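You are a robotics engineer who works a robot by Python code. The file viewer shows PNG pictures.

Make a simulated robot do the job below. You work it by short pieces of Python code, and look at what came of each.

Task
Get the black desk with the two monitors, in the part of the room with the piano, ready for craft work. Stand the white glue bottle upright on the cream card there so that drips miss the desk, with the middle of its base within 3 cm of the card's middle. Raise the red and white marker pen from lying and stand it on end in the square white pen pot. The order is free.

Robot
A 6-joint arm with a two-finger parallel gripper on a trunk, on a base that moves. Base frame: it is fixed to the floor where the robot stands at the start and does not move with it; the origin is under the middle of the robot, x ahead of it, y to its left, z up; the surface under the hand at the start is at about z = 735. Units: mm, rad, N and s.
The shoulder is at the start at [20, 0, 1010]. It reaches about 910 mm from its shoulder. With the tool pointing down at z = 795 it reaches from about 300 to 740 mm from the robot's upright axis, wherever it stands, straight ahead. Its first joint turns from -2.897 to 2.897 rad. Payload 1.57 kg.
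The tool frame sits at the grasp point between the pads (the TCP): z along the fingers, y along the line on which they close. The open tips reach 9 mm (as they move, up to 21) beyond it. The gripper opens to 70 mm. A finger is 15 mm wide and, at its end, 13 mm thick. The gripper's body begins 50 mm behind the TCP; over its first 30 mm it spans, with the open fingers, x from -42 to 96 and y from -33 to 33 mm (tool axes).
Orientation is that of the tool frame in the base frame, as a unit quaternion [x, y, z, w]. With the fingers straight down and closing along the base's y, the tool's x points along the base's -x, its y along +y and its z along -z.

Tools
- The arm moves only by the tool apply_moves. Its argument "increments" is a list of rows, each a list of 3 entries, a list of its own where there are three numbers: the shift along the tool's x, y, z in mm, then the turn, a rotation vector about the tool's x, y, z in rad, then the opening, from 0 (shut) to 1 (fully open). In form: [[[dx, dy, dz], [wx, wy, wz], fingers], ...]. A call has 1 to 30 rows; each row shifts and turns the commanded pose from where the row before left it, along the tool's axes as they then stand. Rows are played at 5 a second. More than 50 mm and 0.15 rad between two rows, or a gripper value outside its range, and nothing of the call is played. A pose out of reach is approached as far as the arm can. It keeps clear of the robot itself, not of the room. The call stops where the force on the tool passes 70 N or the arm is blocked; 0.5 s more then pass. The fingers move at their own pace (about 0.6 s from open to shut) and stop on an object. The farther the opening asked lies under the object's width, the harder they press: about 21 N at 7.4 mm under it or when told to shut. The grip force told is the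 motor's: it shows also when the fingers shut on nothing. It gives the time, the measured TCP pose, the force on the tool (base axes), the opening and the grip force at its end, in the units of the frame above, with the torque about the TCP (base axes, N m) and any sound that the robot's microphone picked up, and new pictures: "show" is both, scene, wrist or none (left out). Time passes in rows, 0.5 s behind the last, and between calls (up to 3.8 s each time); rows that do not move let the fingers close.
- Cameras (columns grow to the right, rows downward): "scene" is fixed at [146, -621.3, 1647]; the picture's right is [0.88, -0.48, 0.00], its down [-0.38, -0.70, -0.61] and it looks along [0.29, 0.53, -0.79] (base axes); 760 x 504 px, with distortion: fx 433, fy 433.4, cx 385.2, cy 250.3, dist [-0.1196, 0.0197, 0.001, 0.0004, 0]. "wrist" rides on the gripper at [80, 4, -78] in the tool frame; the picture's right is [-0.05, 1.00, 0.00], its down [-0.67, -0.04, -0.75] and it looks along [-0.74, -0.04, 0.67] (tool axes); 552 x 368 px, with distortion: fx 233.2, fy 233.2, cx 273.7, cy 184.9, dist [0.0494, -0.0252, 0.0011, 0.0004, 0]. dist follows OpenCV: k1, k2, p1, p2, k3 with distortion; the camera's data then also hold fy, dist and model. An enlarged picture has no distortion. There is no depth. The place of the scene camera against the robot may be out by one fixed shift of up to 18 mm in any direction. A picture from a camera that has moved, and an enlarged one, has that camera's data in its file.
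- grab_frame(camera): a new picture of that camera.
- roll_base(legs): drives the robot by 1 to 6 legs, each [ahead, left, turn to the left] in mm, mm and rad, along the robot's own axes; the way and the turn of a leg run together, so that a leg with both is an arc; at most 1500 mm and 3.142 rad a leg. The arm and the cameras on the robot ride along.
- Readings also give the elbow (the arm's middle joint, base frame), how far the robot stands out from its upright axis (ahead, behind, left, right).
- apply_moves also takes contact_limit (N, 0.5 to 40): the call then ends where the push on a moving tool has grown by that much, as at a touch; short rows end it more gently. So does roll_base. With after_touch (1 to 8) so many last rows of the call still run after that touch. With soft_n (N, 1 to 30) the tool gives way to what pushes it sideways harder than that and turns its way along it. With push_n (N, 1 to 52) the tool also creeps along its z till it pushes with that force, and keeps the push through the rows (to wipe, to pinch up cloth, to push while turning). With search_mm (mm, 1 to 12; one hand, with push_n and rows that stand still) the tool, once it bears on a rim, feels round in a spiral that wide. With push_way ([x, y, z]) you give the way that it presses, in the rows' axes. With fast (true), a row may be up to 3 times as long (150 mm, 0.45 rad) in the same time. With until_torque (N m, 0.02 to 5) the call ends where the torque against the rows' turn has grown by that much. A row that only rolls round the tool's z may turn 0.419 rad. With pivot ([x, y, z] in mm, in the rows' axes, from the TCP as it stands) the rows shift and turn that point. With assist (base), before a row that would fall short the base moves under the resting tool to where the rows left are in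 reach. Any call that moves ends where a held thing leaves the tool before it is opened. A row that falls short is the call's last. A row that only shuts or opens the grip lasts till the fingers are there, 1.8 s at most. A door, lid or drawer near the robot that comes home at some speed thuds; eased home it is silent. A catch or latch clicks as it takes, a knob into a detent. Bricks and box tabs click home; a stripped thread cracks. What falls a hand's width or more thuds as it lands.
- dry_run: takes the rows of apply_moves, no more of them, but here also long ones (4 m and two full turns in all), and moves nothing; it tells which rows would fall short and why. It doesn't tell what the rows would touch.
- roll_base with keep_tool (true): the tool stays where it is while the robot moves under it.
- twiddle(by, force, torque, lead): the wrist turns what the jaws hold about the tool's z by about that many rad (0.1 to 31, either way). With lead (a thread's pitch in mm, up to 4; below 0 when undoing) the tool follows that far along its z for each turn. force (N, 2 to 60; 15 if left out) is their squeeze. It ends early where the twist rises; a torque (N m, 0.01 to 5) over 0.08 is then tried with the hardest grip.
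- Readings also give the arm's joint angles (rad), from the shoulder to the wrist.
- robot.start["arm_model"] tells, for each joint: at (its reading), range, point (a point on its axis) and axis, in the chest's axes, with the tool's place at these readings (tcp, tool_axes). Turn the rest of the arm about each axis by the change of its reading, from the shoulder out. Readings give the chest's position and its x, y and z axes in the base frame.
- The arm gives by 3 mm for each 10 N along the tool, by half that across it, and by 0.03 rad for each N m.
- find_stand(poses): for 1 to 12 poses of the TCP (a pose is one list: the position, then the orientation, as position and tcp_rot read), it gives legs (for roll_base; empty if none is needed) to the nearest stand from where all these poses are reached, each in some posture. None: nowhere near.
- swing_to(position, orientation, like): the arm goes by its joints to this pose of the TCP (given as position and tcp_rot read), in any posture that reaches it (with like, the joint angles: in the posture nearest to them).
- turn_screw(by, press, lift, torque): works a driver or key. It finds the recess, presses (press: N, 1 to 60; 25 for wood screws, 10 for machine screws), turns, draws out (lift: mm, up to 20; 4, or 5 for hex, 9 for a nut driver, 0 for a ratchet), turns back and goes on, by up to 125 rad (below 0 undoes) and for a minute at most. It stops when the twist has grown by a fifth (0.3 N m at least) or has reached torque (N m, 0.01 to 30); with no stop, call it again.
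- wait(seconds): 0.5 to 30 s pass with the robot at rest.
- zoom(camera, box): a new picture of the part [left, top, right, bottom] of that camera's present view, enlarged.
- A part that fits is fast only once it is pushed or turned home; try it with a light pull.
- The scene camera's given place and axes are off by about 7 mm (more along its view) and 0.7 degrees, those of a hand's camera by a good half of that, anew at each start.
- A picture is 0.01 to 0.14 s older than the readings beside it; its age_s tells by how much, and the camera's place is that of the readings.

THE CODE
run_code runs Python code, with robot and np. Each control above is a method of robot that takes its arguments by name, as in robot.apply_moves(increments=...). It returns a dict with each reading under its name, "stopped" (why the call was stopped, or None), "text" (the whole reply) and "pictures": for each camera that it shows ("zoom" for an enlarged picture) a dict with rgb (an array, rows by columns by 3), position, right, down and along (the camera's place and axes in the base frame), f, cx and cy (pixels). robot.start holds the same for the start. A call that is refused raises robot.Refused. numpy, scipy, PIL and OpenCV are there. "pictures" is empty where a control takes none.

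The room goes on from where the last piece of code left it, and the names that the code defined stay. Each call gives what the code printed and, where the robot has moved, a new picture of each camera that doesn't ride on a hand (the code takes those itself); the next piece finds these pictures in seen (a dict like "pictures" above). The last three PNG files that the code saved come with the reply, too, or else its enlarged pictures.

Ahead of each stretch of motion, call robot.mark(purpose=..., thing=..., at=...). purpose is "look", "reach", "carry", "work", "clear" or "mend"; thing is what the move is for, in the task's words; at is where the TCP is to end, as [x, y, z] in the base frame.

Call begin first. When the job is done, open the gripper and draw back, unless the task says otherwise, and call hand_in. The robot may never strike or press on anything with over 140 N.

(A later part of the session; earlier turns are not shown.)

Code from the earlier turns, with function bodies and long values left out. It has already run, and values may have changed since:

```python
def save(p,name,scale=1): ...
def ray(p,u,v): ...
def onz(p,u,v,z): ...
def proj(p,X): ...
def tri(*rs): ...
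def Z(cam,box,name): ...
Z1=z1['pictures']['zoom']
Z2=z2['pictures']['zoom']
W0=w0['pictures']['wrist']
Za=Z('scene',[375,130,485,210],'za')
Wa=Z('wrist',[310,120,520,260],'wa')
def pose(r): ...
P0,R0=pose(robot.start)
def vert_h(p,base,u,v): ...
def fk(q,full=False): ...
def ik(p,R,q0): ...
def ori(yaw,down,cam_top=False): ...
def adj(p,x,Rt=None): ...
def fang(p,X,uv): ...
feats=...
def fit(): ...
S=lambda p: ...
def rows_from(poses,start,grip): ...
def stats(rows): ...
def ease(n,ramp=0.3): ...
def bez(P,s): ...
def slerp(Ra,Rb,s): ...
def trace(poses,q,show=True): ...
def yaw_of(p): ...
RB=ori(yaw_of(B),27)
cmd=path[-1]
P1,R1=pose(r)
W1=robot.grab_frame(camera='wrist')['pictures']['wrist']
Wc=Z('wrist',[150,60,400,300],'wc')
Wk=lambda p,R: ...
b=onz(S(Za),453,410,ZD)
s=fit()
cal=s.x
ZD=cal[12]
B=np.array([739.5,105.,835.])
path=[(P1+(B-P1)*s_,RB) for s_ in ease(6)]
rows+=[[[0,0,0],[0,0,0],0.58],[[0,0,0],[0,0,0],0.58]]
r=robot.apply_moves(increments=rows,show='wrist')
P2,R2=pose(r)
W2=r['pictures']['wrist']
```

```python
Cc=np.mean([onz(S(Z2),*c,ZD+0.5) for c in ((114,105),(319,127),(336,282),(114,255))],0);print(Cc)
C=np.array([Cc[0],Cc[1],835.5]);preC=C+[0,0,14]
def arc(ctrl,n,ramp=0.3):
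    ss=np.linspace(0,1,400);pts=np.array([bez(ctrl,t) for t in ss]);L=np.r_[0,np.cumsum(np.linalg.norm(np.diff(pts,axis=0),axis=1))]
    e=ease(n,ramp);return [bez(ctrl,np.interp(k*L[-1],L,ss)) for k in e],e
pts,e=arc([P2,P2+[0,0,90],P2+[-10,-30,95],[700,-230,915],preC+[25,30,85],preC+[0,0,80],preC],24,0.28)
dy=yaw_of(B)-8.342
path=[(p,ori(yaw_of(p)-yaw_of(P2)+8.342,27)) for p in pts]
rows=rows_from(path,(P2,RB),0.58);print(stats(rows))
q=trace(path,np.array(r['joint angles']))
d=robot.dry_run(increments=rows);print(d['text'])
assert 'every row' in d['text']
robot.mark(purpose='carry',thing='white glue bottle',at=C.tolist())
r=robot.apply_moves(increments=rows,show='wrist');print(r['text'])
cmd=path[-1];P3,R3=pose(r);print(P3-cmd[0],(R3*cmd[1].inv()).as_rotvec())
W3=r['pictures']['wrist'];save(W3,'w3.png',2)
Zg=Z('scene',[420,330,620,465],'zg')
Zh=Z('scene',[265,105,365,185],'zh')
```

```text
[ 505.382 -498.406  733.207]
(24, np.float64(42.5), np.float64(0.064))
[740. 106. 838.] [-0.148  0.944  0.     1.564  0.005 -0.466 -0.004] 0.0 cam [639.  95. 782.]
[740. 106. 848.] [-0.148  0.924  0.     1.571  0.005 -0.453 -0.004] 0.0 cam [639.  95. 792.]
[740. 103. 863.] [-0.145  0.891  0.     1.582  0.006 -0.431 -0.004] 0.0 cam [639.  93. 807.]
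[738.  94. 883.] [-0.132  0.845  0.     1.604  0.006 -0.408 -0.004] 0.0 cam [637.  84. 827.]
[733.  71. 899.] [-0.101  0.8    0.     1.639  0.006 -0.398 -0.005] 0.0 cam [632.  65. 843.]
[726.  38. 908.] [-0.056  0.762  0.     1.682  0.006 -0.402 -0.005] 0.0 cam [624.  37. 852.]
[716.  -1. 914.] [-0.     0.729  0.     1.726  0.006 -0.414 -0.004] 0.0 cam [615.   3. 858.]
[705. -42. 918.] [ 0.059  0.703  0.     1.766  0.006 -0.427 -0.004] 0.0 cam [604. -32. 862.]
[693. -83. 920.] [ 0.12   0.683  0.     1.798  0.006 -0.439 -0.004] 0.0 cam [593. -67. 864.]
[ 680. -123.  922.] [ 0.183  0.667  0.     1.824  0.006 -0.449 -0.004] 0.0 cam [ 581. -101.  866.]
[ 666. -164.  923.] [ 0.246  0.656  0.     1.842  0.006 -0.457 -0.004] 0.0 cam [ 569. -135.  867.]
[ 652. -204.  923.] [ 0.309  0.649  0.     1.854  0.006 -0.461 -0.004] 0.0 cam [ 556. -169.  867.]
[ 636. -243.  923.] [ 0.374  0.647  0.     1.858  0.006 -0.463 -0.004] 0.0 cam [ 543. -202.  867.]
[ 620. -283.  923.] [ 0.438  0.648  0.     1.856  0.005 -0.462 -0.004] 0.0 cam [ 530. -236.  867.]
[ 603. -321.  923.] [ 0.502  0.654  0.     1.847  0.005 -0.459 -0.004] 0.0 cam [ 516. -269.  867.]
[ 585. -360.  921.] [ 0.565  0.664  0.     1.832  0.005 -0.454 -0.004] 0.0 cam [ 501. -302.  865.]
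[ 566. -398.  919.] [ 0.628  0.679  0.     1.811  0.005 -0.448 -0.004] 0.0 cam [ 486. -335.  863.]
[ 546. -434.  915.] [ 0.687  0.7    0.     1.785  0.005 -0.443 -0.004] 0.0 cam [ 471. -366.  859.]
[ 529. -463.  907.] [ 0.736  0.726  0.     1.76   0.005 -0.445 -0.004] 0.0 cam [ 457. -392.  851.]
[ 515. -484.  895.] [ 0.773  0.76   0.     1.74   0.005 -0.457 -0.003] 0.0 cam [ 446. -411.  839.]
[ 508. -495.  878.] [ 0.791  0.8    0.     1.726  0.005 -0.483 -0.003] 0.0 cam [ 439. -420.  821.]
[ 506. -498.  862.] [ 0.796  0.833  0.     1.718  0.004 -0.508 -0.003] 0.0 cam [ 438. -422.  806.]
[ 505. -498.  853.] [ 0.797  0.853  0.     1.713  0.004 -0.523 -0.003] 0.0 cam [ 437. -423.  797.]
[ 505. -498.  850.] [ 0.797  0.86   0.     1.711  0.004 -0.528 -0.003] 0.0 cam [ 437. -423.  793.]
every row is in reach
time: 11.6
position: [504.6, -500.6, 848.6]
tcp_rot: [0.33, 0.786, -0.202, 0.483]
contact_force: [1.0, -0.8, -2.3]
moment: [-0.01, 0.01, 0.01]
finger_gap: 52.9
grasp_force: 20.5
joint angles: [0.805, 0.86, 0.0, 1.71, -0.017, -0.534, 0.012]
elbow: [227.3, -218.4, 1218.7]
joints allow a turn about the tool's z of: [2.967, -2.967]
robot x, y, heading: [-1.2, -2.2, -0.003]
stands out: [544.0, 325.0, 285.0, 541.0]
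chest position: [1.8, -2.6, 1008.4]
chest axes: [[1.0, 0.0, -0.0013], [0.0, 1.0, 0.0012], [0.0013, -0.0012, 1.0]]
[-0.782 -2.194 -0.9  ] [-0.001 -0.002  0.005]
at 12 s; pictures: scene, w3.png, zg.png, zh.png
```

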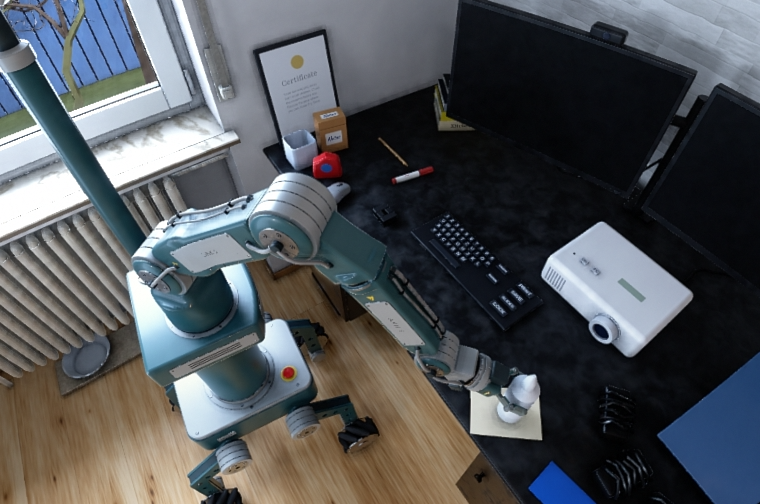

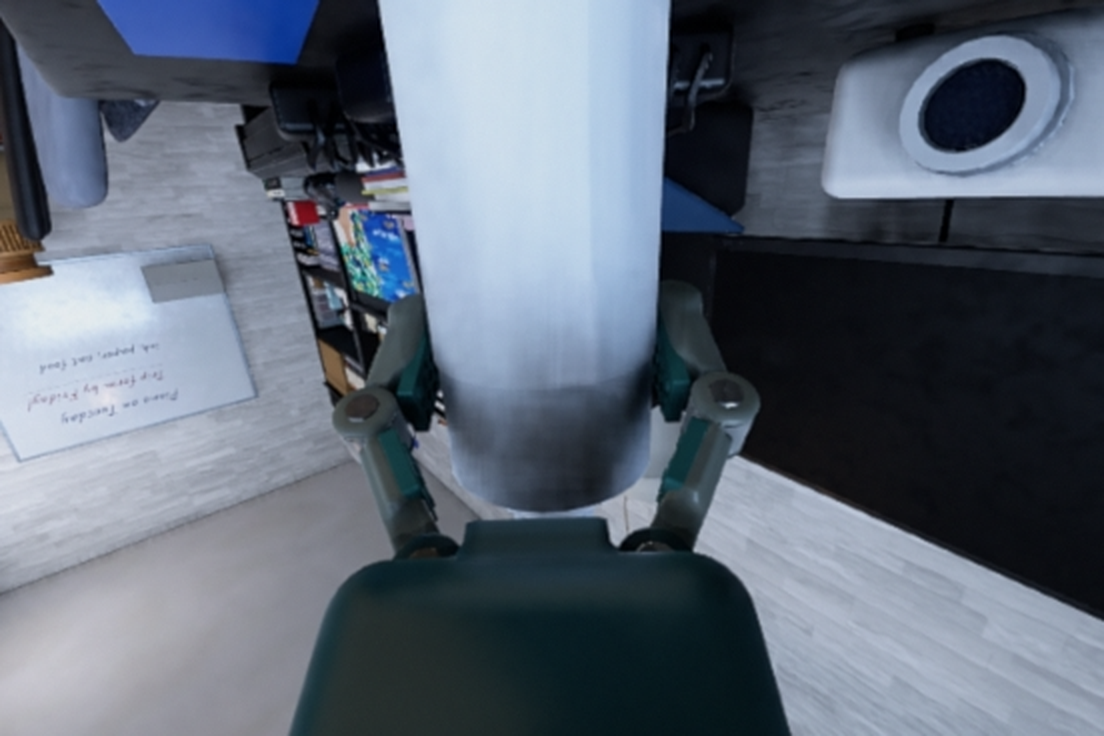

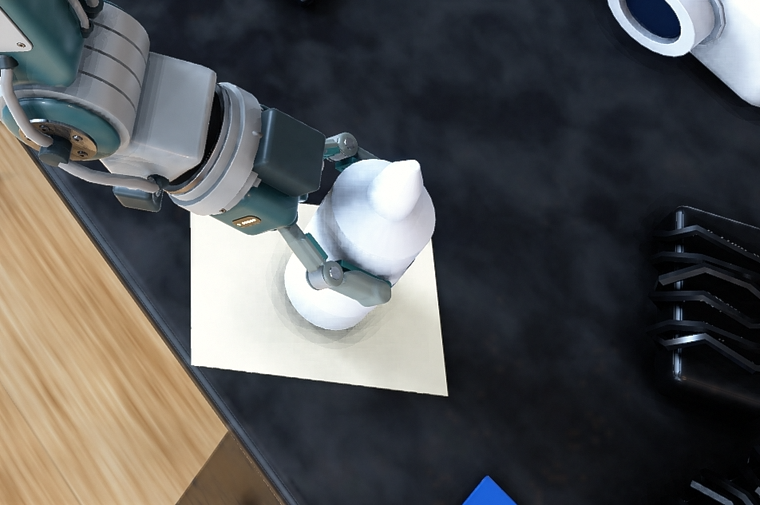

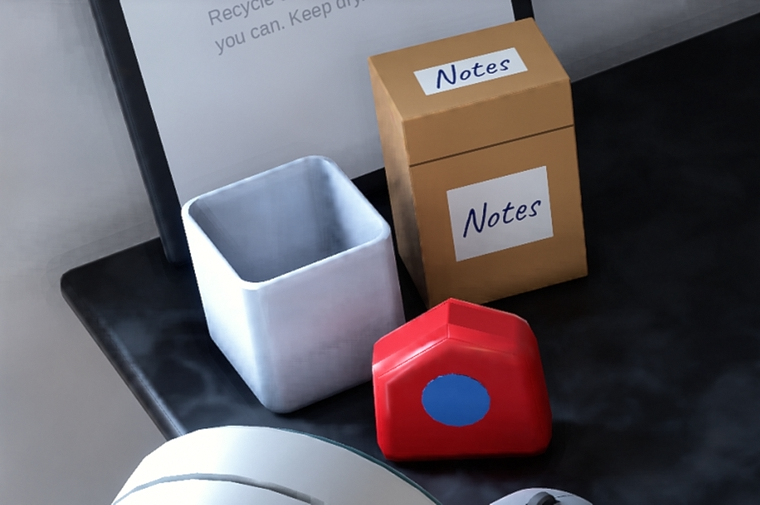

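```python
bb=onz(S(Zg),329,286,ZD+14);print('base',bb,'card',Cc,'tip',onz(S(Zg),412,166,ZD+14+190))
dxy=np.clip(Cc[:2]-bb[:2],-8,8);print(dxy)
Rc=cmd[1]
steps=[[dxy[0]*0.6,dxy[1]*0.6,-5],[dxy[0]*0.4,dxy[1]*0.4,-4],[0,0,-2.5],[0,0,-2],[0,0,-1.5],[0,0,-1.5],[0,0,-1.5],[0,0,-1.5],[0,0,-1.5]]
rows=[[Rc.inv().apply(s_).tolist(),[0,0,0],0.58] for s_ in steps]
robot.mark(purpose='carry',thing='white glue bottle',at=[float(P3[0]+dxy[0]),float(P3[1]+dxy[1]),835.0])
r=robot.apply_moves(increments=rows,contact_limit=3.0);print(r['text'])
Zi=Z('scene',[450,350,570,450],'zi')
```

```text
base [ 509.096 -503.228  746.707] card [ 505.382 -498.406  733.207] tip [ 507.565 -501.582  936.707]
[-3.714  4.822]
time: 13.0
position: [499.8, -496.1, 836.9]
tcp_rot: [0.33, 0.785, -0.203, 0.483]
contact_force: [0.1, 0.4, 0.0]
moment: [-0.03, -0.03, 0.01]
finger_gap: 52.9
grasp_force: 21.0
joint angles: [0.805, 0.876, 0.0, 1.728, -0.016, -0.569, 0.01]
elbow: [227.1, -216.5, 1211.9]
joints allow a turn about the tool's z of: [2.967, -2.967]
robot x, y, heading: [-1.2, -2.2, -0.003]
stands out: [540.0, 325.0, 286.0, 535.0]
chest position: [1.8, -2.4, 1008.4]
chest axes: [[1.0, 0.0, -0.0012], [0.0, 1.0, 0.001], [0.0012, -0.001, 1.0]]
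stopped in row 5: the force on the tool changed by as much as was asked; the commanded pose now lies on the row's line, as far along as the tool got
at 13 s; pictures: scene, zi.png
```

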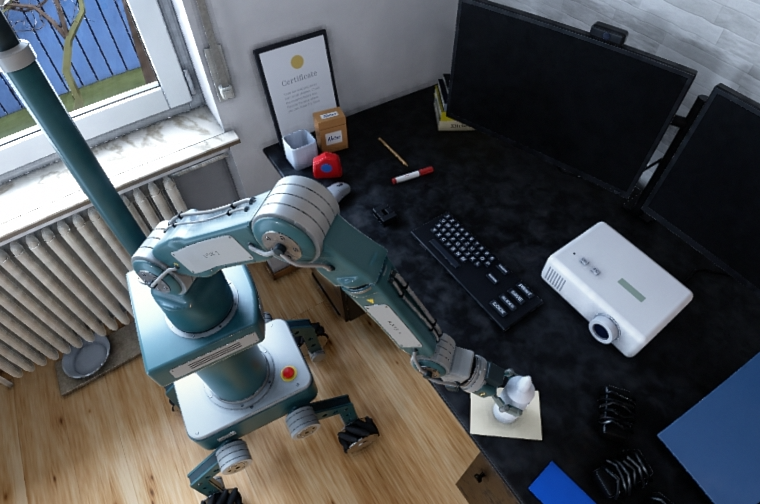

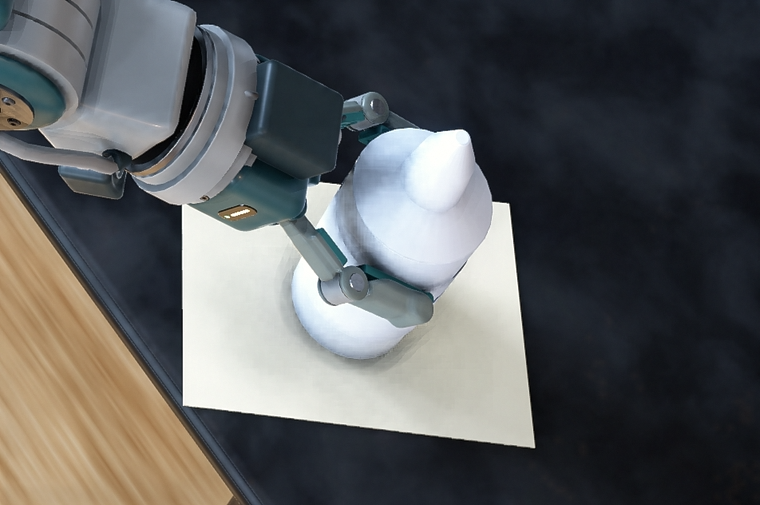

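```python
P4,R4=pose(r);q4=np.array(r['joint angles'])
print('base',onz(S(Zi),353,298,ZD+0.5))
Sh=S(Zh)
for nm,bt,tp in (('pot front',(277,413),(251,288)),('pot left',(210,335),(182,208)),('notes R',(588,275),(570,80)),('notes L',(428,308),(404,120)),('red',(465,460),(449,333))):
    b=onz(Sh,*bt,ZD);print(nm,b,vert_h(Sh,b,*tp))
for z in (822,827,832):
    c=np.array([onz(Sh,*c,z) for c in ((176,205),(320,149),(396,231),(248,293))]);print(z,c.tolist().__repr__()[:0],np.round(c[:,:2]).tolist(),c.mean(0),np.linalg.norm(c-np.roll(c,1,0),axis=1))
print('notes top',[onz(Sh,*c,860) for c in ((369,57),(532,18),(570,80),(404,120))])
print('frame',onz(Sh,170,262,ZD))
Zj=Z('scene',[380,150,450,200],'zj')
Zk=Z('scene',[240,15,380,190],'zk')
```

```text
base [ 506.813 -497.751  733.207]
pot front [398.087 415.996 732.707] (array([398.394, 415.923, 813.715]), [0.3, 0.3])
pot left [389.447 490.655 732.707] (array([389.973, 490.543, 814.711]), [0.5, 0.5])
notes R [586.861 438.2   732.707] (array([586.751, 438.245, 855.843]), [0.1, 0.1])
notes L [499.796 454.895 732.707] (array([500.873, 454.545, 851.408]), [1.1, 1.1])
red [468.917 336.651 732.707] (array([469.507, 336.455, 815.018]), [0.6, 0.6])
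822  [[387.0, 484.0], [467.0, 492.0], [475.0, 412.0], [394.0, 403.0]] [430.771 447.795 822.   ] [82.021 81.127 80.651 82.379]
827  [[385.0, 478.0], [465.0, 485.0], [474.0, 406.0], [392.0, 397.0]] [429.089 441.333 827.   ] [81.525 80.637 80.164 81.881]
832  [[384.0, 471.0], [464.0, 479.0], [472.0, 399.0], [391.0, 390.0]] [427.407 434.871 832.   ] [81.029 80.146 79.676 81.383]
notes top [array([503.37 , 499.755, 860.   ]), array([590.083, 490.468, 860.   ]), array([584.367, 432.737, 860.   ]), array([498.187, 442.613, 860.   ])]
frame [391.779 558.398 732.707]
at 13 s; pictures: zj.png, zk.png
```

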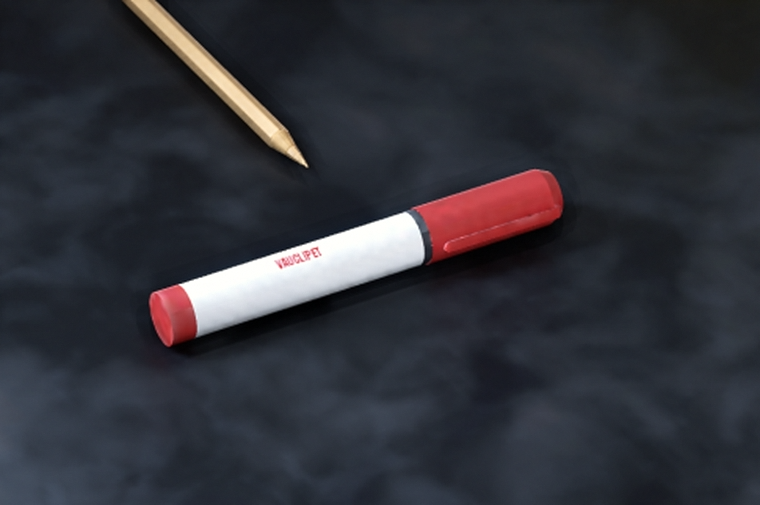

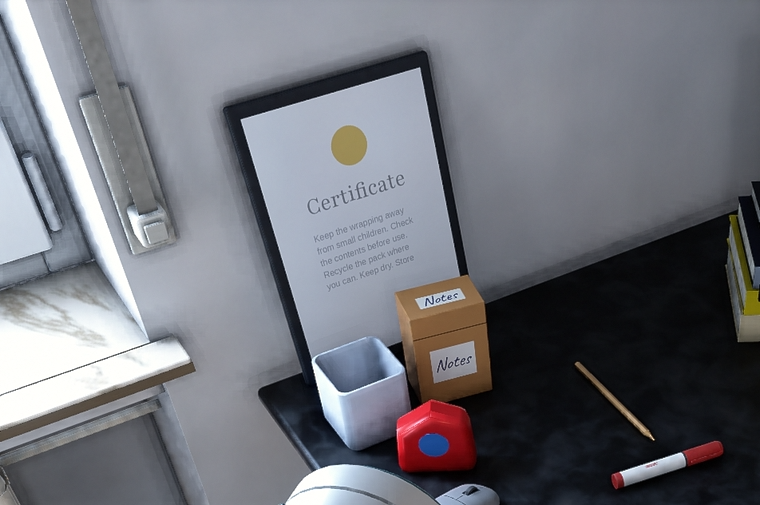

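```python
Sj=S(Zj)
mt=onz(Sj,160,320,ZD+9.5);mc=onz(Sj,556,196,ZD+9.5);print(mt,mc,np.linalg.norm(mc-mt))
u=(mc-mt)/np.linalg.norm(mc-mt);myaw=np.degrees(np.arctan2(u[1],u[0]));print(myaw)
TILT=18;RM=ori(myaw,90-TILT)
Gp=mt+u*26                      # point of the marker's axis between the pads
M=Gp-RM.apply([0,0,14.5]);print('M',M)
preM=M-RM.apply([0,0,55])
HAND=np.array([[x,y,z] for x in(-8,8) for y in(-50,-35,35,50) for z in(9,-10,-30)]+[[x,y,z] for x in(-42,0,42) for y in(-35,0,35) for z in(-50,-80,-120)]+[[96,y,z] for y in(-14,22) for z in(-55,-95)]+[[x,y,z] for x in(-50,50) for y in(-55,55) for z in (-160,-220)],float)
BOT=np.array([503,-497.])
back=-R4.apply([0,0,1.])
pts,e=arc([P4,P4+back*90,P4+back*130+[0,10,10],[520,-250,930],[600,100,900],preM-RM.apply([0,0,60])+[0,-15,0],preM],26,0.25)
def sm(t): t=np.clip(t,0,1);return t*t*(3-2*t)
y4=np.degrees(np.arctan2(*R4.apply([0,0,1.])[[1,0]]))
path=[];gr=[]
for p,k in zip(pts,e):
    w=sm((k-0.07)/0.9)
    rel=(y4-yaw_of(P4))*(1-w)+(myaw-yaw_of(preM))*sm((k-0.55)/0.45)
    path.append((p,ori(yaw_of(p)+rel,27+(90-TILT-27)*w)));gr.append(1-0.42*sm((k-0.4)/0.4))
Rc=cmd[1]
rows=[[[0,0,0],[0,0,0],1.0]]+rows_from(path,(P4,Rc),gr);print(stats(rows))
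q=q4
for (p,R),g in zip(path,gr):
    q,_=ik(p,R,q);H=p+R.apply(HAND);m=H[:,2]<930
    print(np.round(p),q,round(g,2),'bottle',round(np.min(np.linalg.norm(H[m,:2]-BOT,axis=1))-27) if m.any() else None,'low',round(H[:,2].min()))
print(robot.dry_run(increments=rows)['text'])
```

```text
[632.393 215.718 742.207] [767.858 204.768 742.207] 135.90594253428912
-4.621442039192474
M [653.843 213.984 755.997]
(27, np.float64(40.1), np.float64(0.101))
[ 498. -494.  838.] [ 0.803  0.87   0.     1.737 -0.011 -0.565  0.006] 1.0 bottle 4 low 778
[ 492. -488.  843.] [ 0.803  0.847  0.     1.772 -0.011 -0.577  0.006] 1.0 bottle 7 low 782
[ 483. -478.  850.] [ 0.802  0.809  0.     1.829 -0.011 -0.596  0.006] 1.0 bottle 11 low 789
[ 472. -462.  860.] [ 0.797  0.758  0.     1.904 -0.011 -0.619  0.005] 1.0 bottle 20 low 799
[ 463. -439.  871.] [ 0.781  0.695  0.     1.99  -0.01  -0.641  0.005] 1.0 bottle 34 low 811
[ 461. -407.  883.] [ 0.745  0.629  0.     2.074 -0.01  -0.647  0.005] 1.0 bottle 53 low 823
[ 466. -368.  891.] [ 0.69   0.568  0.     2.143 -0.01  -0.629  0.005] 1.0 bottle 75 low 834
[ 474. -329.  897.] [ 0.627  0.518  0.     2.189 -0.009 -0.588  0.004] 1.0 bottle 102 low 844
[ 485. -291.  900.] [ 0.559  0.477  0.     2.217 -0.009 -0.529  0.005] 1.0 bottle 134 low 852
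[ 496. -252.  902.] [ 0.487  0.444  0.     2.229 -0.009 -0.454  0.005] 1.0 bottle 169 low 859
[ 507. -214.  903.] [ 0.412  0.421  0.     2.225 -0.008 -0.368  0.005] 1.0 bottle 206 low 866
[ 519. -175.  903.] [ 0.337  0.408  0.     2.207 -0.009 -0.273  0.006] 0.98 bottle 244 low 872
[ 530. -137.  902.] [ 0.26   0.406  0.     2.176 -0.01  -0.174  0.007] 0.93 bottle 283 low 878
[542. -98. 900.] [ 0.185  0.415  0.     2.133 -0.015 -0.072  0.013] 0.87 bottle 323 low 884
[553. -60. 897.] [ 0.106  0.435  0.     2.078 -0.351  0.03   0.366] 0.79 bottle 363 low 885
[564. -22. 893.] [ 0.025  0.465  0.     2.012 -0.267  0.132  0.323] 0.71 bottle 402 low 881
[575.  17. 888.] [-0.054  0.506  0.     1.937 -0.274  0.232  0.387] 0.64 bottle 441 low 877
[586.  55. 882.] [-0.128  0.555  0.     1.853 -0.274  0.327  0.454] 0.59 bottle 480 low 871
[596.  93. 875.] [-0.197  0.613  0.     1.761 -0.268  0.413  0.514] 0.58 bottle 519 low 864
[607. 130. 866.] [-0.259  0.678  0.     1.664 -0.258  0.486  0.568] 0.58 bottle 558 low 854
[615. 161. 855.] [-0.306  0.739  0.     1.579 -0.252  0.535  0.605] 0.58 bottle 590 low 844
[623. 186. 843.] [-0.34   0.794  0.     1.509 -0.25   0.563  0.629] 0.58 bottle 615 low 832
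[629. 202. 831.] [-0.363  0.842  0.     1.456 -0.251  0.573  0.644] 0.58 bottle 632 low 820
[633. 211. 819.] [-0.373  0.879  0.     1.421 -0.254  0.573  0.652] 0.58 bottle 642 low 808
[636. 215. 811.] [-0.377  0.902  0.     1.402 -0.256  0.57   0.656] 0.58 bottle 646 low 800
[637. 215. 808.] [-0.378  0.909  0.     1.396 -0.257  0.568  0.657] 0.58 bottle 646 low 797
every row is in reach
at 13 s; pictures: scene
```

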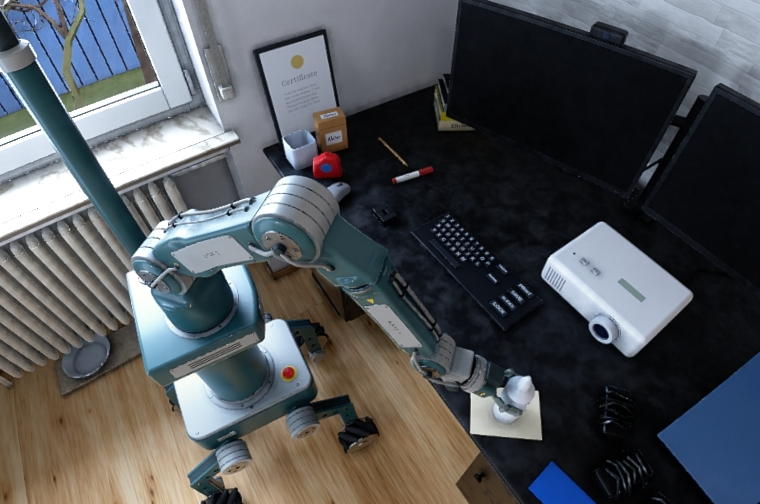

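```python
Pb=P4+back*62
rows1=[[[0,0,0],[0,0,0],1.0]]+rows_from([(P4+(Pb-P4)*k,Rc) for k in (0.12,0.38,0.72,1.0)],(P4,Rc),1.0)
pts,e=arc([Pb,Pb+back*25+[10,45,15],[520,-200,920],[600,110,900],preM-RM.apply([0,0,60])+[0,-10,0],preM],21,0.22)
y4=np.degrees(np.arctan2(*Rc.apply([0,0,1.])[[1,0]]))
path=[];gr=[]
for p,k in zip(pts,e):
    w=sm(k/0.92)
    rel=(y4-yaw_of(Pb))*(1-sm(k/0.3))+(myaw-yaw_of(preM))*sm((k-0.56)/0.44)
    path.append((p,ori(yaw_of(p)+rel,27+(90-TILT-27)*w)));gr.append(1-0.42*sm((k-0.4)/0.4))
rows2=rows_from(path,(Pb,Rc),gr);print(stats(rows2))
q=q4
for (p,R),g in zip(path,gr):
    q,_=ik(p,R,q);H=p+R.apply(HAND);m=H[:,2]<930
    print(np.round(p),q,round(g,2),'bottle',round(np.min(np.linalg.norm(H[m,:2]-BOT,axis=1))-27) if m.any() else None)
d=robot.dry_run(increments=rows1+rows2);print(d['text']);assert 'every row' in d['text'] and stats(rows2)[1]<50
robot.mark(purpose='clear',thing='white glue bottle',at=Pb.tolist())
r=robot.apply_moves(increments=rows1);print(r['text'])
assert r['stopped'] is None and r['finger_gap']>65
robot.mark(purpose='reach',thing='red and white marker pen',at=M.tolist())
r=robot.apply_moves(increments=rows2,show='wrist');print(r['text'])
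cmd=path[-1];P5,R5=pose(r);print(P5-cmd[0],(R5*cmd[1].inv()).as_rotvec())
W5=robot.grab_frame(camera='wrist')['pictures']['wrist'];save(W5,'w5.png',2)
Wd=Z('wrist',[170,20,410,180],'wd')
Zl=Z('scene',[450,350,570,450],'zl')
```

```text
(21, np.float64(44.2), np.float64(0.114))
[ 461. -452.  867.] [ 0.798  0.718  0.     1.962 -0.004 -0.638  0.002] 1.0 bottle 33
[ 461. -439.  871.] [ 0.782  0.693  0.     1.996 -0.004 -0.645  0.002] 1.0 bottle 36
[ 464. -416.  877.] [ 0.751  0.656  0.     2.045 -0.004 -0.649  0.002] 1.0 bottle 45
[ 470. -383.  883.] [ 0.704  0.611  0.     2.099 -0.002 -0.639  0.001] 1.0 bottle 61
[ 480. -342.  889.] [ 0.638  0.558  0.     2.152 -0.001 -0.602  0.   ] 1.0 bottle 89
[ 490. -299.  893.] [ 0.564  0.511  0.     2.187  0.001 -0.537 -0.001] 1.0 bottle 125
[ 501. -256.  896.] [ 0.487  0.471  0.     2.204  0.003 -0.452 -0.002] 1.0 bottle 164
[ 513. -214.  898.] [ 0.407  0.441  0.     2.203  0.003 -0.35  -0.002] 1.0 bottle 206
[ 524. -171.  898.] [ 0.325  0.423  0.     2.184  0.005 -0.238 -0.004] 1.0 bottle 248
[ 535. -128.  898.] [ 0.242  0.419  0.     2.148  0.009 -0.121 -0.007] 0.97 bottle 292
[547. -86. 897.] [ 0.159  0.429  0.     2.098  0.373 -0.003 -0.372] 0.9 bottle 336
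[558. -43. 894.] [ 0.076  0.453  0.     2.034  3.102 -0.112 -3.095] 0.8 bottle 380
[569.  -1. 891.] [-0.01   0.489  0.     1.958  3.022 -0.222 -2.974] 0.71 bottle 423
[581.  42. 886.] [-0.095  0.537  0.     1.871  2.97  -0.326 -2.854] 0.63 bottle 466
[592.  84. 879.] [-0.175  0.596  0.     1.776  2.941 -0.419 -2.744] 0.59 bottle 509
[603. 126. 870.] [-0.247  0.663  0.     1.674  2.925 -0.497 -2.648] 0.58 bottle 552
[615. 165. 857.] [-0.309  0.739  0.     1.571  2.911 -0.55  -2.567] 0.58 bottle 593
[624. 193. 841.] [-0.351  0.806  0.     1.492  2.897 -0.571 -2.517] 0.58 bottle 623
[631. 209. 825.] [-0.371  0.862  0.     1.435  2.89  -0.575 -2.495] 0.58 bottle 639
[635. 214. 813.] [-0.377  0.897  0.     1.405  2.886 -0.571 -2.487] 0.58 bottle 645
[637. 215. 808.] [-0.377  0.909  0.     1.396  2.885 -0.568 -2.485] 0.58 bottle 646
every row is in reach
time: 15.5
position: [461.8, -453.6, 866.6]
tcp_rot: [0.329, 0.786, -0.202, 0.484]
contact_force: [-0.1, -0.1, -0.2]
moment: [-0.01, 0.01, 0.01]
finger_gap: 70.0
grasp_force: 0.0
joint angles: [0.803, 0.721, 0.0, 1.957, -0.012, -0.639, 0.007]
elbow: [206.7, -194.3, 1254.7]
joints allow a turn about the tool's z of: [2.967, -2.967]
robot x, y, heading: [-1.2, -2.2, -0.003]
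stands out: [503.0, 325.0, 286.0, 496.0]
chest position: [1.6, -2.3, 1008.4]
chest axes: [[1.0, 0.0, -0.0011], [0.0, 1.0, 0.0009], [0.0011, -0.0009, 1.0]]
time: 20.9
position: [636.9, 215.3, 810.1]
tcp_rot: [0.039, 0.987, -0.006, 0.158]
contact_force: [-0.9, 0.6, 0.1]
moment: [-0.03, 0.02, -0.01]
finger_gap: 40.8
grasp_force: 0.1
joint angles: [-0.375, 0.897, 0.0, 1.408, -0.26, 0.56, 0.656]
elbow: [307.9, 113.5, 1207.9]
joints allow a turn about the tool's z of: [2.269, -3.665]
robot x, y, heading: [-1.2, -2.2, -0.003]
stands out: [659.0, 325.0, 290.0, 285.0]
chest position: [1.1, 1.2, 1009.0]
chest axes: [[1.0, 0.0, -0.0017], [0.0, 1.0, -0.0016], [0.0017, 0.0016, 1.0]]
[-0.002 -0.054  1.794] [ 0.    -0.003  0.002]
at 21 s; pictures: scene, w5.png, wd.png, zl.png
```

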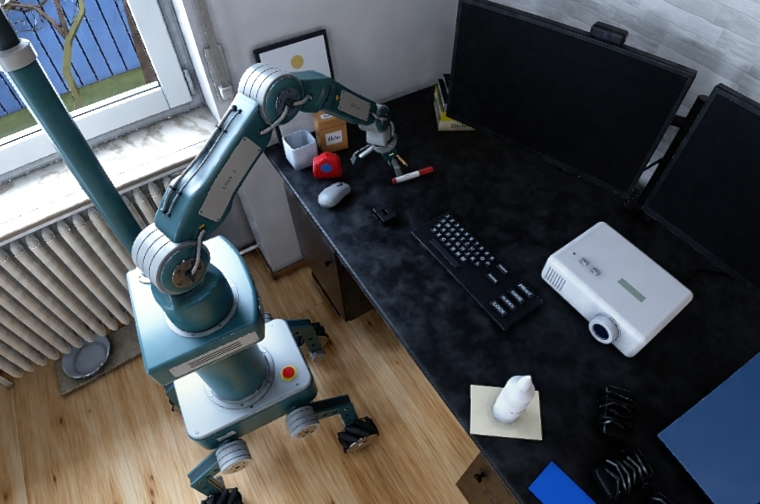

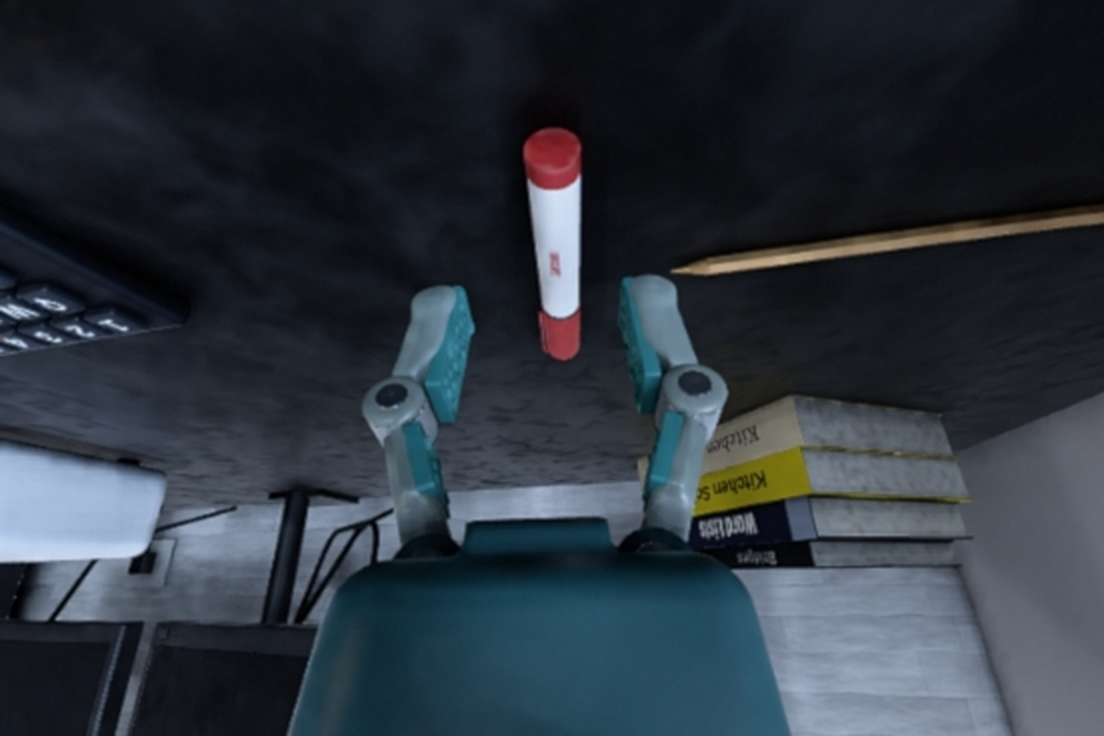

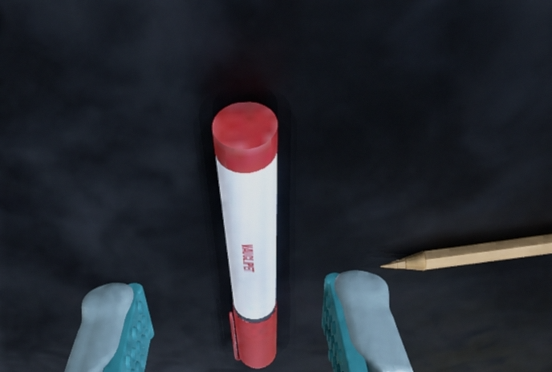

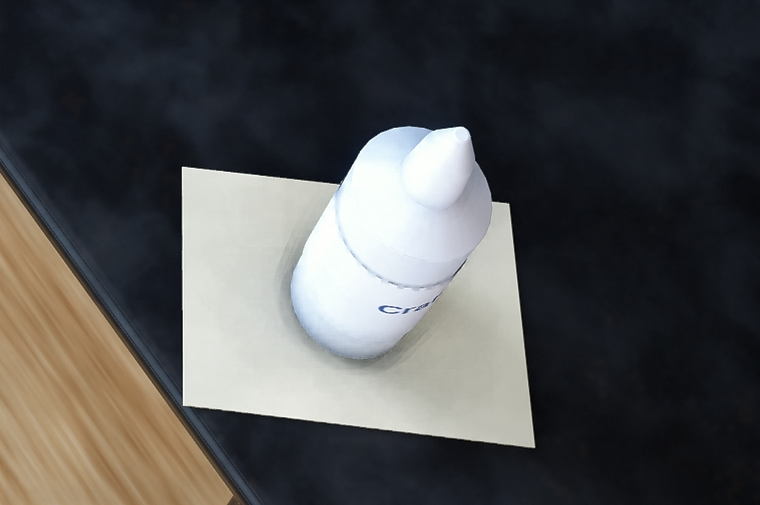

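```python
feats[0][1].append((Wd,R5,(380,267)))
feats[1][1].append((Wd,R5,(245,125)))
s=fit();cal=s.x;ZD=cal[12];print(cal[:13],2*s.cost);print(cal[13:].reshape(-1,3))
Wq=Wk(Wd,R5)
print('wrist only',tri(ray(Wk(Wa,R0),279,147),ray(Wq,380,267)),tri(ray(Wk(Wa,R0),260,79),ray(Wq,245,125)))
for z in (ZD+9.5,):
    a=onz(Wq,245,125,z);b=onz(Wq,256,352,z);print(a,b,R5.inv().apply(a-P5),R5.inv().apply(b-P5))
    print('width',np.linalg.norm(onz(Wq,212,128,z)-onz(Wq,278,125,z)))
# finger tips in tool frame (on the planes y=+-20.4)
for uv,y in (((135,283),-20.4),((328,273),20.4),((154,336),-20.4),((322,324),20.4)):
    o,d=ray(Wq,*uv);o=R5.inv().apply(o-P5);d=R5.inv().apply(d)
    x=7.5 if uv[1]<300 else -7.5
    print(uv,o+d*(x-o[0])/d[0])
```

```text
[ -0.649  -2.805  -1.11    0.013  -0.006  -0.009   2.666   1.248   0.089
  -0.001  -0.008   0.005 733.21 ] 16.366951341562192
[[ 717.295  263.645  736.501]
 [ 638.92   220.431  741.948]
 [ 582.123   21.265  739.815]
 [ 595.942 -498.356  733.812]
 [ 475.225 -412.64   733.381]
 [ 742.091  106.183  924.777]]
wrist only (array([713.015, 262.585, 739.11 ]), [0.8, 0.8]) (array([639.314, 220.458, 740.591]), [0.7, 0.7])
[638.412 220.606 742.71 ] [772.136 209.305 742.71 ] [20.002  5.376 64.365] [-107.492    4.652  106.254]
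width 17.212395785425667
(135, 283) [  7.5   -20.03   17.056]
(328, 273) [ 7.5   22.555 17.372]
(154, 336) [ -7.5   -18.294  15.592]
(322, 324) [-7.5   22.077 17.254]
at 21 s; pictures: none, as the robot has not moved
```

```python
u=(b-a)/np.linalg.norm(b-a);print(np.degrees(np.arctan2(u[1],u[0])))
Gp=a+u*24+RM.apply([0,-1.5,0]);Gp[2]=742.2
M=Gp-RM.apply([0,0,14.5]);print(M)
robot.mark(purpose='reach',thing='red and white marker pen',at=M.tolist())
ks=[0.15,0.45,0.72,0.9,1.0]
rows=rows_from([(P5+(M-P5)*k,RM) for k in ks],(P5,RM),[0.56,0.52,0.48,0.45,0.45])+[[[0,0,0],[0,0,0],0.0],[[0,0,0],[0,0,0],0.0]]
r=robot.apply_moves(increments=rows,show='wrist');print(r['text'])
P6,R6=pose(r);q6=np.array(r['joint angles'])
W6=robot.grab_frame(camera='wrist')['pictures']['wrist']
We=Z('wrist',[190,70,370,230],'we')
Zm=Z('scene',[360,130,450,200],'zm')
```

```text
-4.830256680063888
[657.74  217.451 755.99 ]
time: 23.2
position: [657.7, 219.5, 757.4]
tcp_rot: [0.039, 0.987, -0.007, 0.158]
contact_force: [0.0, -2.2, 5.7]
mean force: [-0.33, -1.54, 5.91]
moment: [-0.07, 0.01, -0.03]
finger_gap: 16.5
grasp_force: 20.7
joint angles: [-0.368, 1.045, 0.0, 1.281, -0.264, 0.541, 0.656]
elbow: [330.2, 119.4, 1157.5]
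joints allow a turn about the tool's z of: [2.269, -3.665]
robot x, y, heading: [-1.2, -2.2, -0.003]
stands out: [680.0, 325.0, 289.0, 285.0]
chest position: [0.9, 0.9, 1009.0]
chest axes: [[1.0, -0.0001, -0.0014], [0.0001, 1.0, -0.0013], [0.0014, 0.0013, 1.0]]
at 23 s; pictures: scene, we.png, zm.png
```

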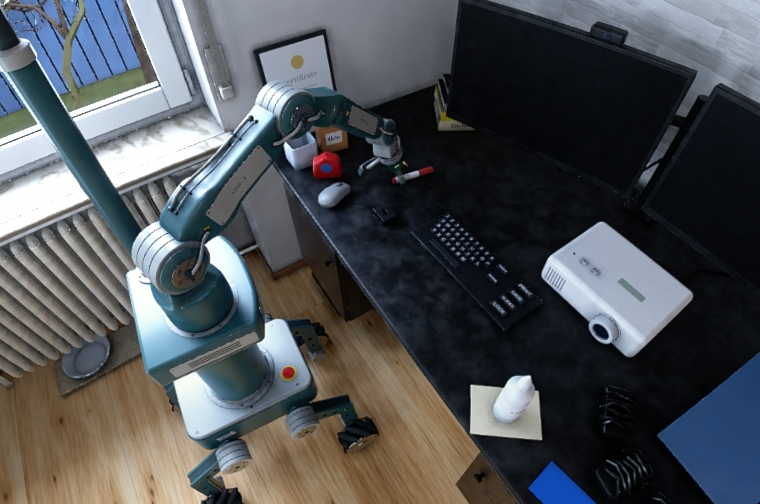

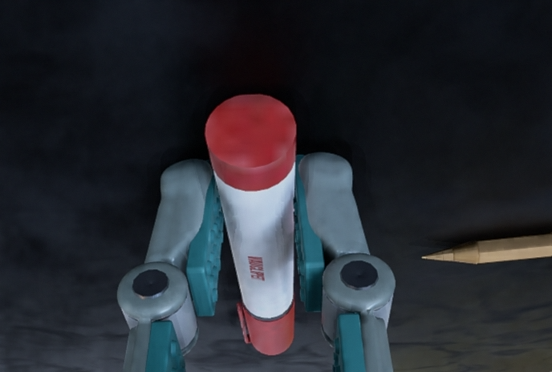

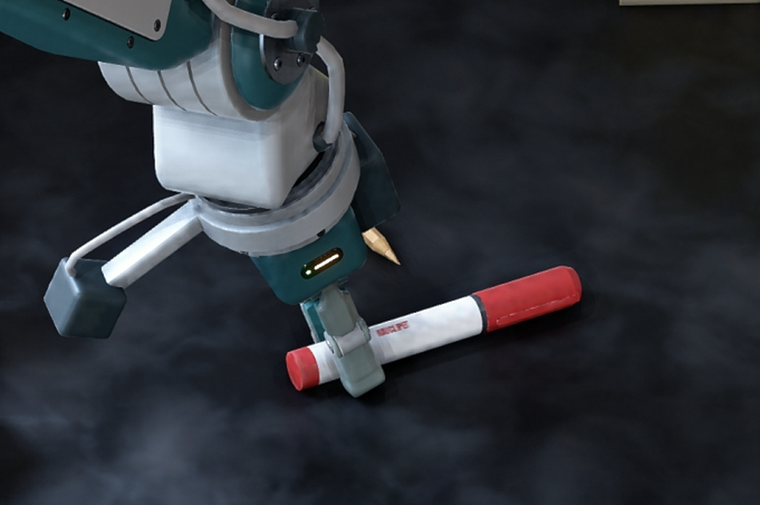

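```python
Sh=S(Zh)
b_=onz(Sh,277,413,ZD);zr=vert_h(Sh,b_,251,288)[0][2];print('rim',zr)
c=np.array([onz(Sh,*c,zr+1) for c in ((176,205),(320,149),(396,231),(248,293))]);POT=c.mean(0);print(c,POT)
d_t=np.array([-np.cos(np.radians(TILT)),0,np.sin(np.radians(TILT))])
g_t=np.array([0,0,14.5])
RP=ori(76,TILT,True);print(RP.apply(d_t))
LEN=112
PP=np.array([POT[0],POT[1],738+LEN])-RP.apply(g_t)
preP=PP+[0,0,103]
qP,e_=ik(preP,RP,[-0.6,0.7,0,2,2.3,1.06,0.25]);print(qP,e_,ik(PP,RP,qP))
qa,_=ik(P6,RM,q6)
N=24
pts,e=arc([P6,P6+[0,0,110],P6+[-40,10,220],preP+[60,-70,35],preP+[0,0,15],preP],N,0.3)
path=[];q=qa
for p,k in zip(pts,e):
    w=np.interp(k,np.linspace(0.03,0.97,41),np.r_[0,ease(40,0.2)])
    R=fk(qa+(qP-qa)*w)[1]
    path.append((p,R))
path[-1]=(preP,RP)
rows=rows_from(path,(P6,RM),0.0);print(stats(rows))
for p,R in path:
    q,_=ik(p,R,q);H=p+R.apply(HAND)
    print(np.round(p),q,'tip',np.round(p+R.apply(g_t+d_t*LEN)),'wrist',np.round(p+R.apply([0,0,-191])),'ymax',round(H[:,1].max()),'low',round(H[:,2].min()))
```

```text
rim 814.1166933825072
[[393.363 499.429 815.117]
 [475.49  507.595 815.117]
 [483.181 425.704 815.117]
 [399.953 416.088 815.117]] [437.997 462.204 815.117]
[-0. -0. -1.]
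[-0.636  0.576  0.     1.972  2.194  0.842  0.497] 2.921118189068695e-07 (array([-0.636,  0.815,  0.   ,  1.937,  2.317,  0.971,  0.298]), 2.2622507978984525e-07)
(24, np.float64(26.7), np.float64(0.175))
[658. 220. 759.] [-0.371  1.049  0.     1.269 -0.26   0.553  0.655] tip [774. 210. 745.] wrist [599. 224. 941.] ymax 284 low 748
[658. 220. 765.] [-0.371  1.039  0.     1.273 -0.257  0.56   0.652] tip [774. 210. 751.] wrist [599. 224. 946.] ymax 284 low 754
[657. 220. 774.] [-0.372  1.021  0.     1.279 -0.251  0.572  0.646] tip [773. 210. 760.] wrist [599. 224. 956.] ymax 284 low 763
[656. 220. 787.] [-0.371  0.997  0.     1.284 -0.232  0.592  0.635] tip [772. 210. 773.] wrist [599. 224. 969.] ymax 283 low 776
[655. 221. 804.] [-0.368  0.968  0.     1.287 -0.189  0.625  0.616] tip [770. 209. 787.] wrist [600. 222. 987.] ymax 283 low 792
[651. 223. 824.] [-0.361  0.935  0.     1.282 -0.109  0.678  0.593] tip [765. 207. 803.] wrist [ 602.  219. 1008.] ymax 282 low 810
[645. 227. 847.] [-0.348  0.902  0.     1.268  0.015  0.757  0.577] tip [756. 205. 817.] wrist [ 607.  212. 1033.] ymax 280 low 830
[636. 235. 871.] [-0.33   0.872  0.     1.252  0.164  0.852  0.586] tip [741. 206. 828.] wrist [ 612.  202. 1057.] ymax 285 low 851
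[624. 245. 892.] [-0.316  0.842  0.     1.252  0.302  0.93   0.62 ] tip [722. 210. 837.] wrist [ 614.  193. 1076.] ymax 293 low 870
[610. 257. 911.] [-0.308  0.81   0.     1.272  0.436  0.985  0.666] tip [699. 220. 844.] wrist [ 610.  186. 1089.] ymax 303 low 886
[595. 272. 928.] [-0.304  0.777  0.     1.314  0.573  1.015  0.715] tip [673. 234. 849.] wrist [ 602.  182. 1096.] ymax 315 low 901
[578. 288. 941.] [-0.307  0.741  0.     1.375  0.718  1.022  0.757] tip [645. 253. 852.] wrist [ 590.  179. 1098.] ymax 327 low 913
[562. 306. 952.] [-0.315  0.703  0.     1.452  0.873  1.009  0.786] tip [617. 274. 853.] wrist [ 574.  180. 1095.] ymax 339 low 924
[544. 324. 960.] [-0.331  0.667  0.     1.542  1.042  0.983  0.798] tip [588. 298. 855.] wrist [ 553.  182. 1088.] ymax 352 low 934
[527. 343. 967.] [-0.356  0.632  0.     1.638  1.232  0.949  0.788] tip [559. 325. 855.] wrist [ 529.  188. 1078.] ymax 365 low 943
[509. 363. 971.] [-0.391  0.601  0.     1.737  1.444  0.915  0.754] tip [531. 353. 856.] wrist [ 501.  197. 1065.] ymax 378 low 950
[491. 383. 973.] [-0.439  0.576  0.     1.832  1.681  0.887  0.697] tip [504. 383. 856.] wrist [ 470.  210. 1052.] ymax 398 low 952
[475. 401. 973.] [-0.493  0.561  0.     1.9    1.878  0.869  0.639] tip [483. 408. 856.] wrist [ 443.  226. 1041.] ymax 421 low 950
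[462. 417. 972.] [-0.541  0.555  0.     1.939  2.012  0.858  0.593] tip [467. 427. 855.] wrist [ 423.  241. 1034.] ymax 438 low 948
[451. 429. 970.] [-0.579  0.556  0.     1.958  2.095  0.849  0.559] tip [455. 442. 853.] wrist [ 409.  253. 1030.] ymax 452 low 945
[443. 439. 966.] [-0.607  0.559  0.     1.967  2.145  0.843  0.534] tip [447. 452. 850.] wrist [ 399.  263. 1026.] ymax 462 low 942
[438. 445. 963.] [-0.626  0.566  0.     1.971  2.174  0.84   0.515] tip [441. 459. 846.] wrist [ 394.  269. 1022.] ymax 468 low 938
[435. 448. 959.] [-0.635  0.573  0.     1.972  2.19   0.84   0.502] tip [438. 462. 843.] wrist [ 391.  272. 1018.] ymax 471 low 935
[435. 449. 957.] [-0.636  0.576  0.     1.972  2.194  0.842  0.497] tip [438. 462. 841.] wrist [ 391.  273. 1017.] ymax 472 low 933
at 23 s; pictures: none, as the robot has not moved
```

```python
N=25
ws=np.linspace(0,1,200);Rs=[fk(qa+(qP-qa)*w)[1] for w in ws];LA=np.r_[0,np.cumsum([(a_.inv()*b_).magnitude() for a_,b_ in zip(Rs[:-1],Rs[1:])])];print(LA[-1])
pts,e=arc([P6,P6+[0,0,120],P6+[-50,10,235],preP+[50,-70,40],preP+[0,0,15],preP],N,0.25)
er=np.r_[0,0,ease(N-3,0.22),1]
path=[(p,fk(qa+(qP-qa)*np.interp(k*LA[-1],LA,ws))[1]) for p,k in zip(pts,er)]
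path[-1]=(preP,RP)
rows=rows_from(path,(P6,RM),0.0);print(stats(rows))
q=qa;tips=[]
for p,R in path:
    q,_=ik(p,R,q);tips.append(p+R.apply(g_t+d_t*LEN));print(q,np.round(tips[-1]))
d=robot.dry_run(increments=rows);print(d['text'])
assert 'every row' in d['text'] and stats(rows)[2]<0.15
assert all(t[2]>845 for t in tips if 430<t[0]<540 and 290<t[1]<400)
robot.mark(purpose='carry',thing='red and white marker pen',at=PP.tolist())
r=robot.apply_moves(increments=rows,show='wrist');print(r['text'])
cmd=path[-1];P7,R7=pose(r);print(P7-cmd[0],(R7*cmd[1].inv()).as_rotvec())
W7=robot.grab_frame(camera='wrist')['pictures']['wrist'];save(W7,'w7.png',2)
Wf=Z('wrist',[160,100,400,290],'wf')
Zn=Z('scene',[240,80,380,190],'zn')
```

```text
2.1967351074007655
(25, np.float64(24.3), np.float64(0.128))
[-0.371  1.049  0.     1.269 -0.26   0.554  0.655] [774. 210. 746.]
[-0.371  1.038  0.     1.273 -0.257  0.561  0.651] [774. 210. 751.]
[-0.37   1.021  0.     1.276 -0.235  0.578  0.639] [773. 209. 760.]
[-0.364  0.998  0.     1.273 -0.18   0.61   0.614] [772. 207. 771.]
[-0.354  0.971  0.     1.266 -0.1    0.66   0.587] [768. 205. 784.]
[-0.342  0.94   0.     1.257 -0.004  0.725  0.569] [762. 202. 799.]
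[-0.329  0.907  0.     1.247  0.104  0.801  0.566] [752. 200. 813.]
[-0.317  0.875  0.     1.244  0.208  0.874  0.583] [739. 202. 826.]
[-0.308  0.842  0.     1.251  0.306  0.934  0.613] [723. 206. 837.]
[-0.305  0.809  0.     1.272  0.403  0.979  0.651] [704. 214. 846.]
[-0.305  0.775  0.     1.304  0.501  1.008  0.693] [683. 225. 854.]
[-0.309  0.74   0.     1.349  0.602  1.021  0.733] [660. 239. 859.]
[-0.318  0.706  0.     1.403  0.71   1.019  0.768] [637. 256. 863.]
[-0.331  0.673  0.     1.466  0.824  1.005  0.795] [612. 274. 865.]
[-0.349  0.641  0.     1.534  0.949  0.982  0.811] [588. 295. 866.]
[-0.372  0.613  0.     1.607  1.085  0.951  0.813] [563. 317. 866.]
[-0.401  0.588  0.     1.681  1.236  0.916  0.8  ] [539. 341. 865.]
[-0.437  0.568  0.     1.754  1.406  0.882  0.769] [515. 366. 863.]
[-0.48   0.554  0.     1.824  1.595  0.853  0.719] [493. 391. 861.]
[-0.525  0.548  0.     1.884  1.788  0.836  0.657] [473. 415. 858.]
[-0.566  0.549  0.     1.926  1.95   0.83   0.6  ] [459. 434. 855.]
[-0.6    0.555  0.     1.953  2.075  0.832  0.553] [448. 448. 851.]
[-0.624  0.564  0.     1.968  2.156  0.836  0.52 ] [441. 458. 847.]
[-0.635  0.573  0.     1.972  2.19   0.84   0.502] [438. 462. 843.]
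[-0.636  0.576  0.     1.972  2.194  0.842  0.497] [438. 462. 841.]
every row is in reach
time: 26.0
position: [609.8, 255.5, 912.8]
tcp_rot: [0.284, 0.941, 0.178, -0.048]
contact_force: [0.3, 0.1, -0.9]
moment: [0.02, 0.01, 0.02]
finger_gap: 0.1
grasp_force: 15.3
joint angles: [-0.304, 0.796, 0.0, 1.292, 0.433, 0.972, 0.658]
elbow: [294.3, 82.9, 1234.2]
joints allow a turn about the tool's z of: [2.269, -3.665]
robot x, y, heading: [-1.2, -2.2, -0.003]
stands out: [656.0, 325.0, 291.0, 285.0]
chest position: [1.1, 1.1, 1009.0]
chest axes: [[1.0, 0.0, -0.0017], [0.0, 1.0, -0.0015], [0.0017, 0.0015, 1.0]]
stopped in row 12: the held thing left the tool; the commanded pose is now the measured one
[ 175.139 -193.323  -44.681] [-0.917 -0.653  0.91 ]
at 26 s; pictures: scene, w7.png, wf.png, zn.png
```

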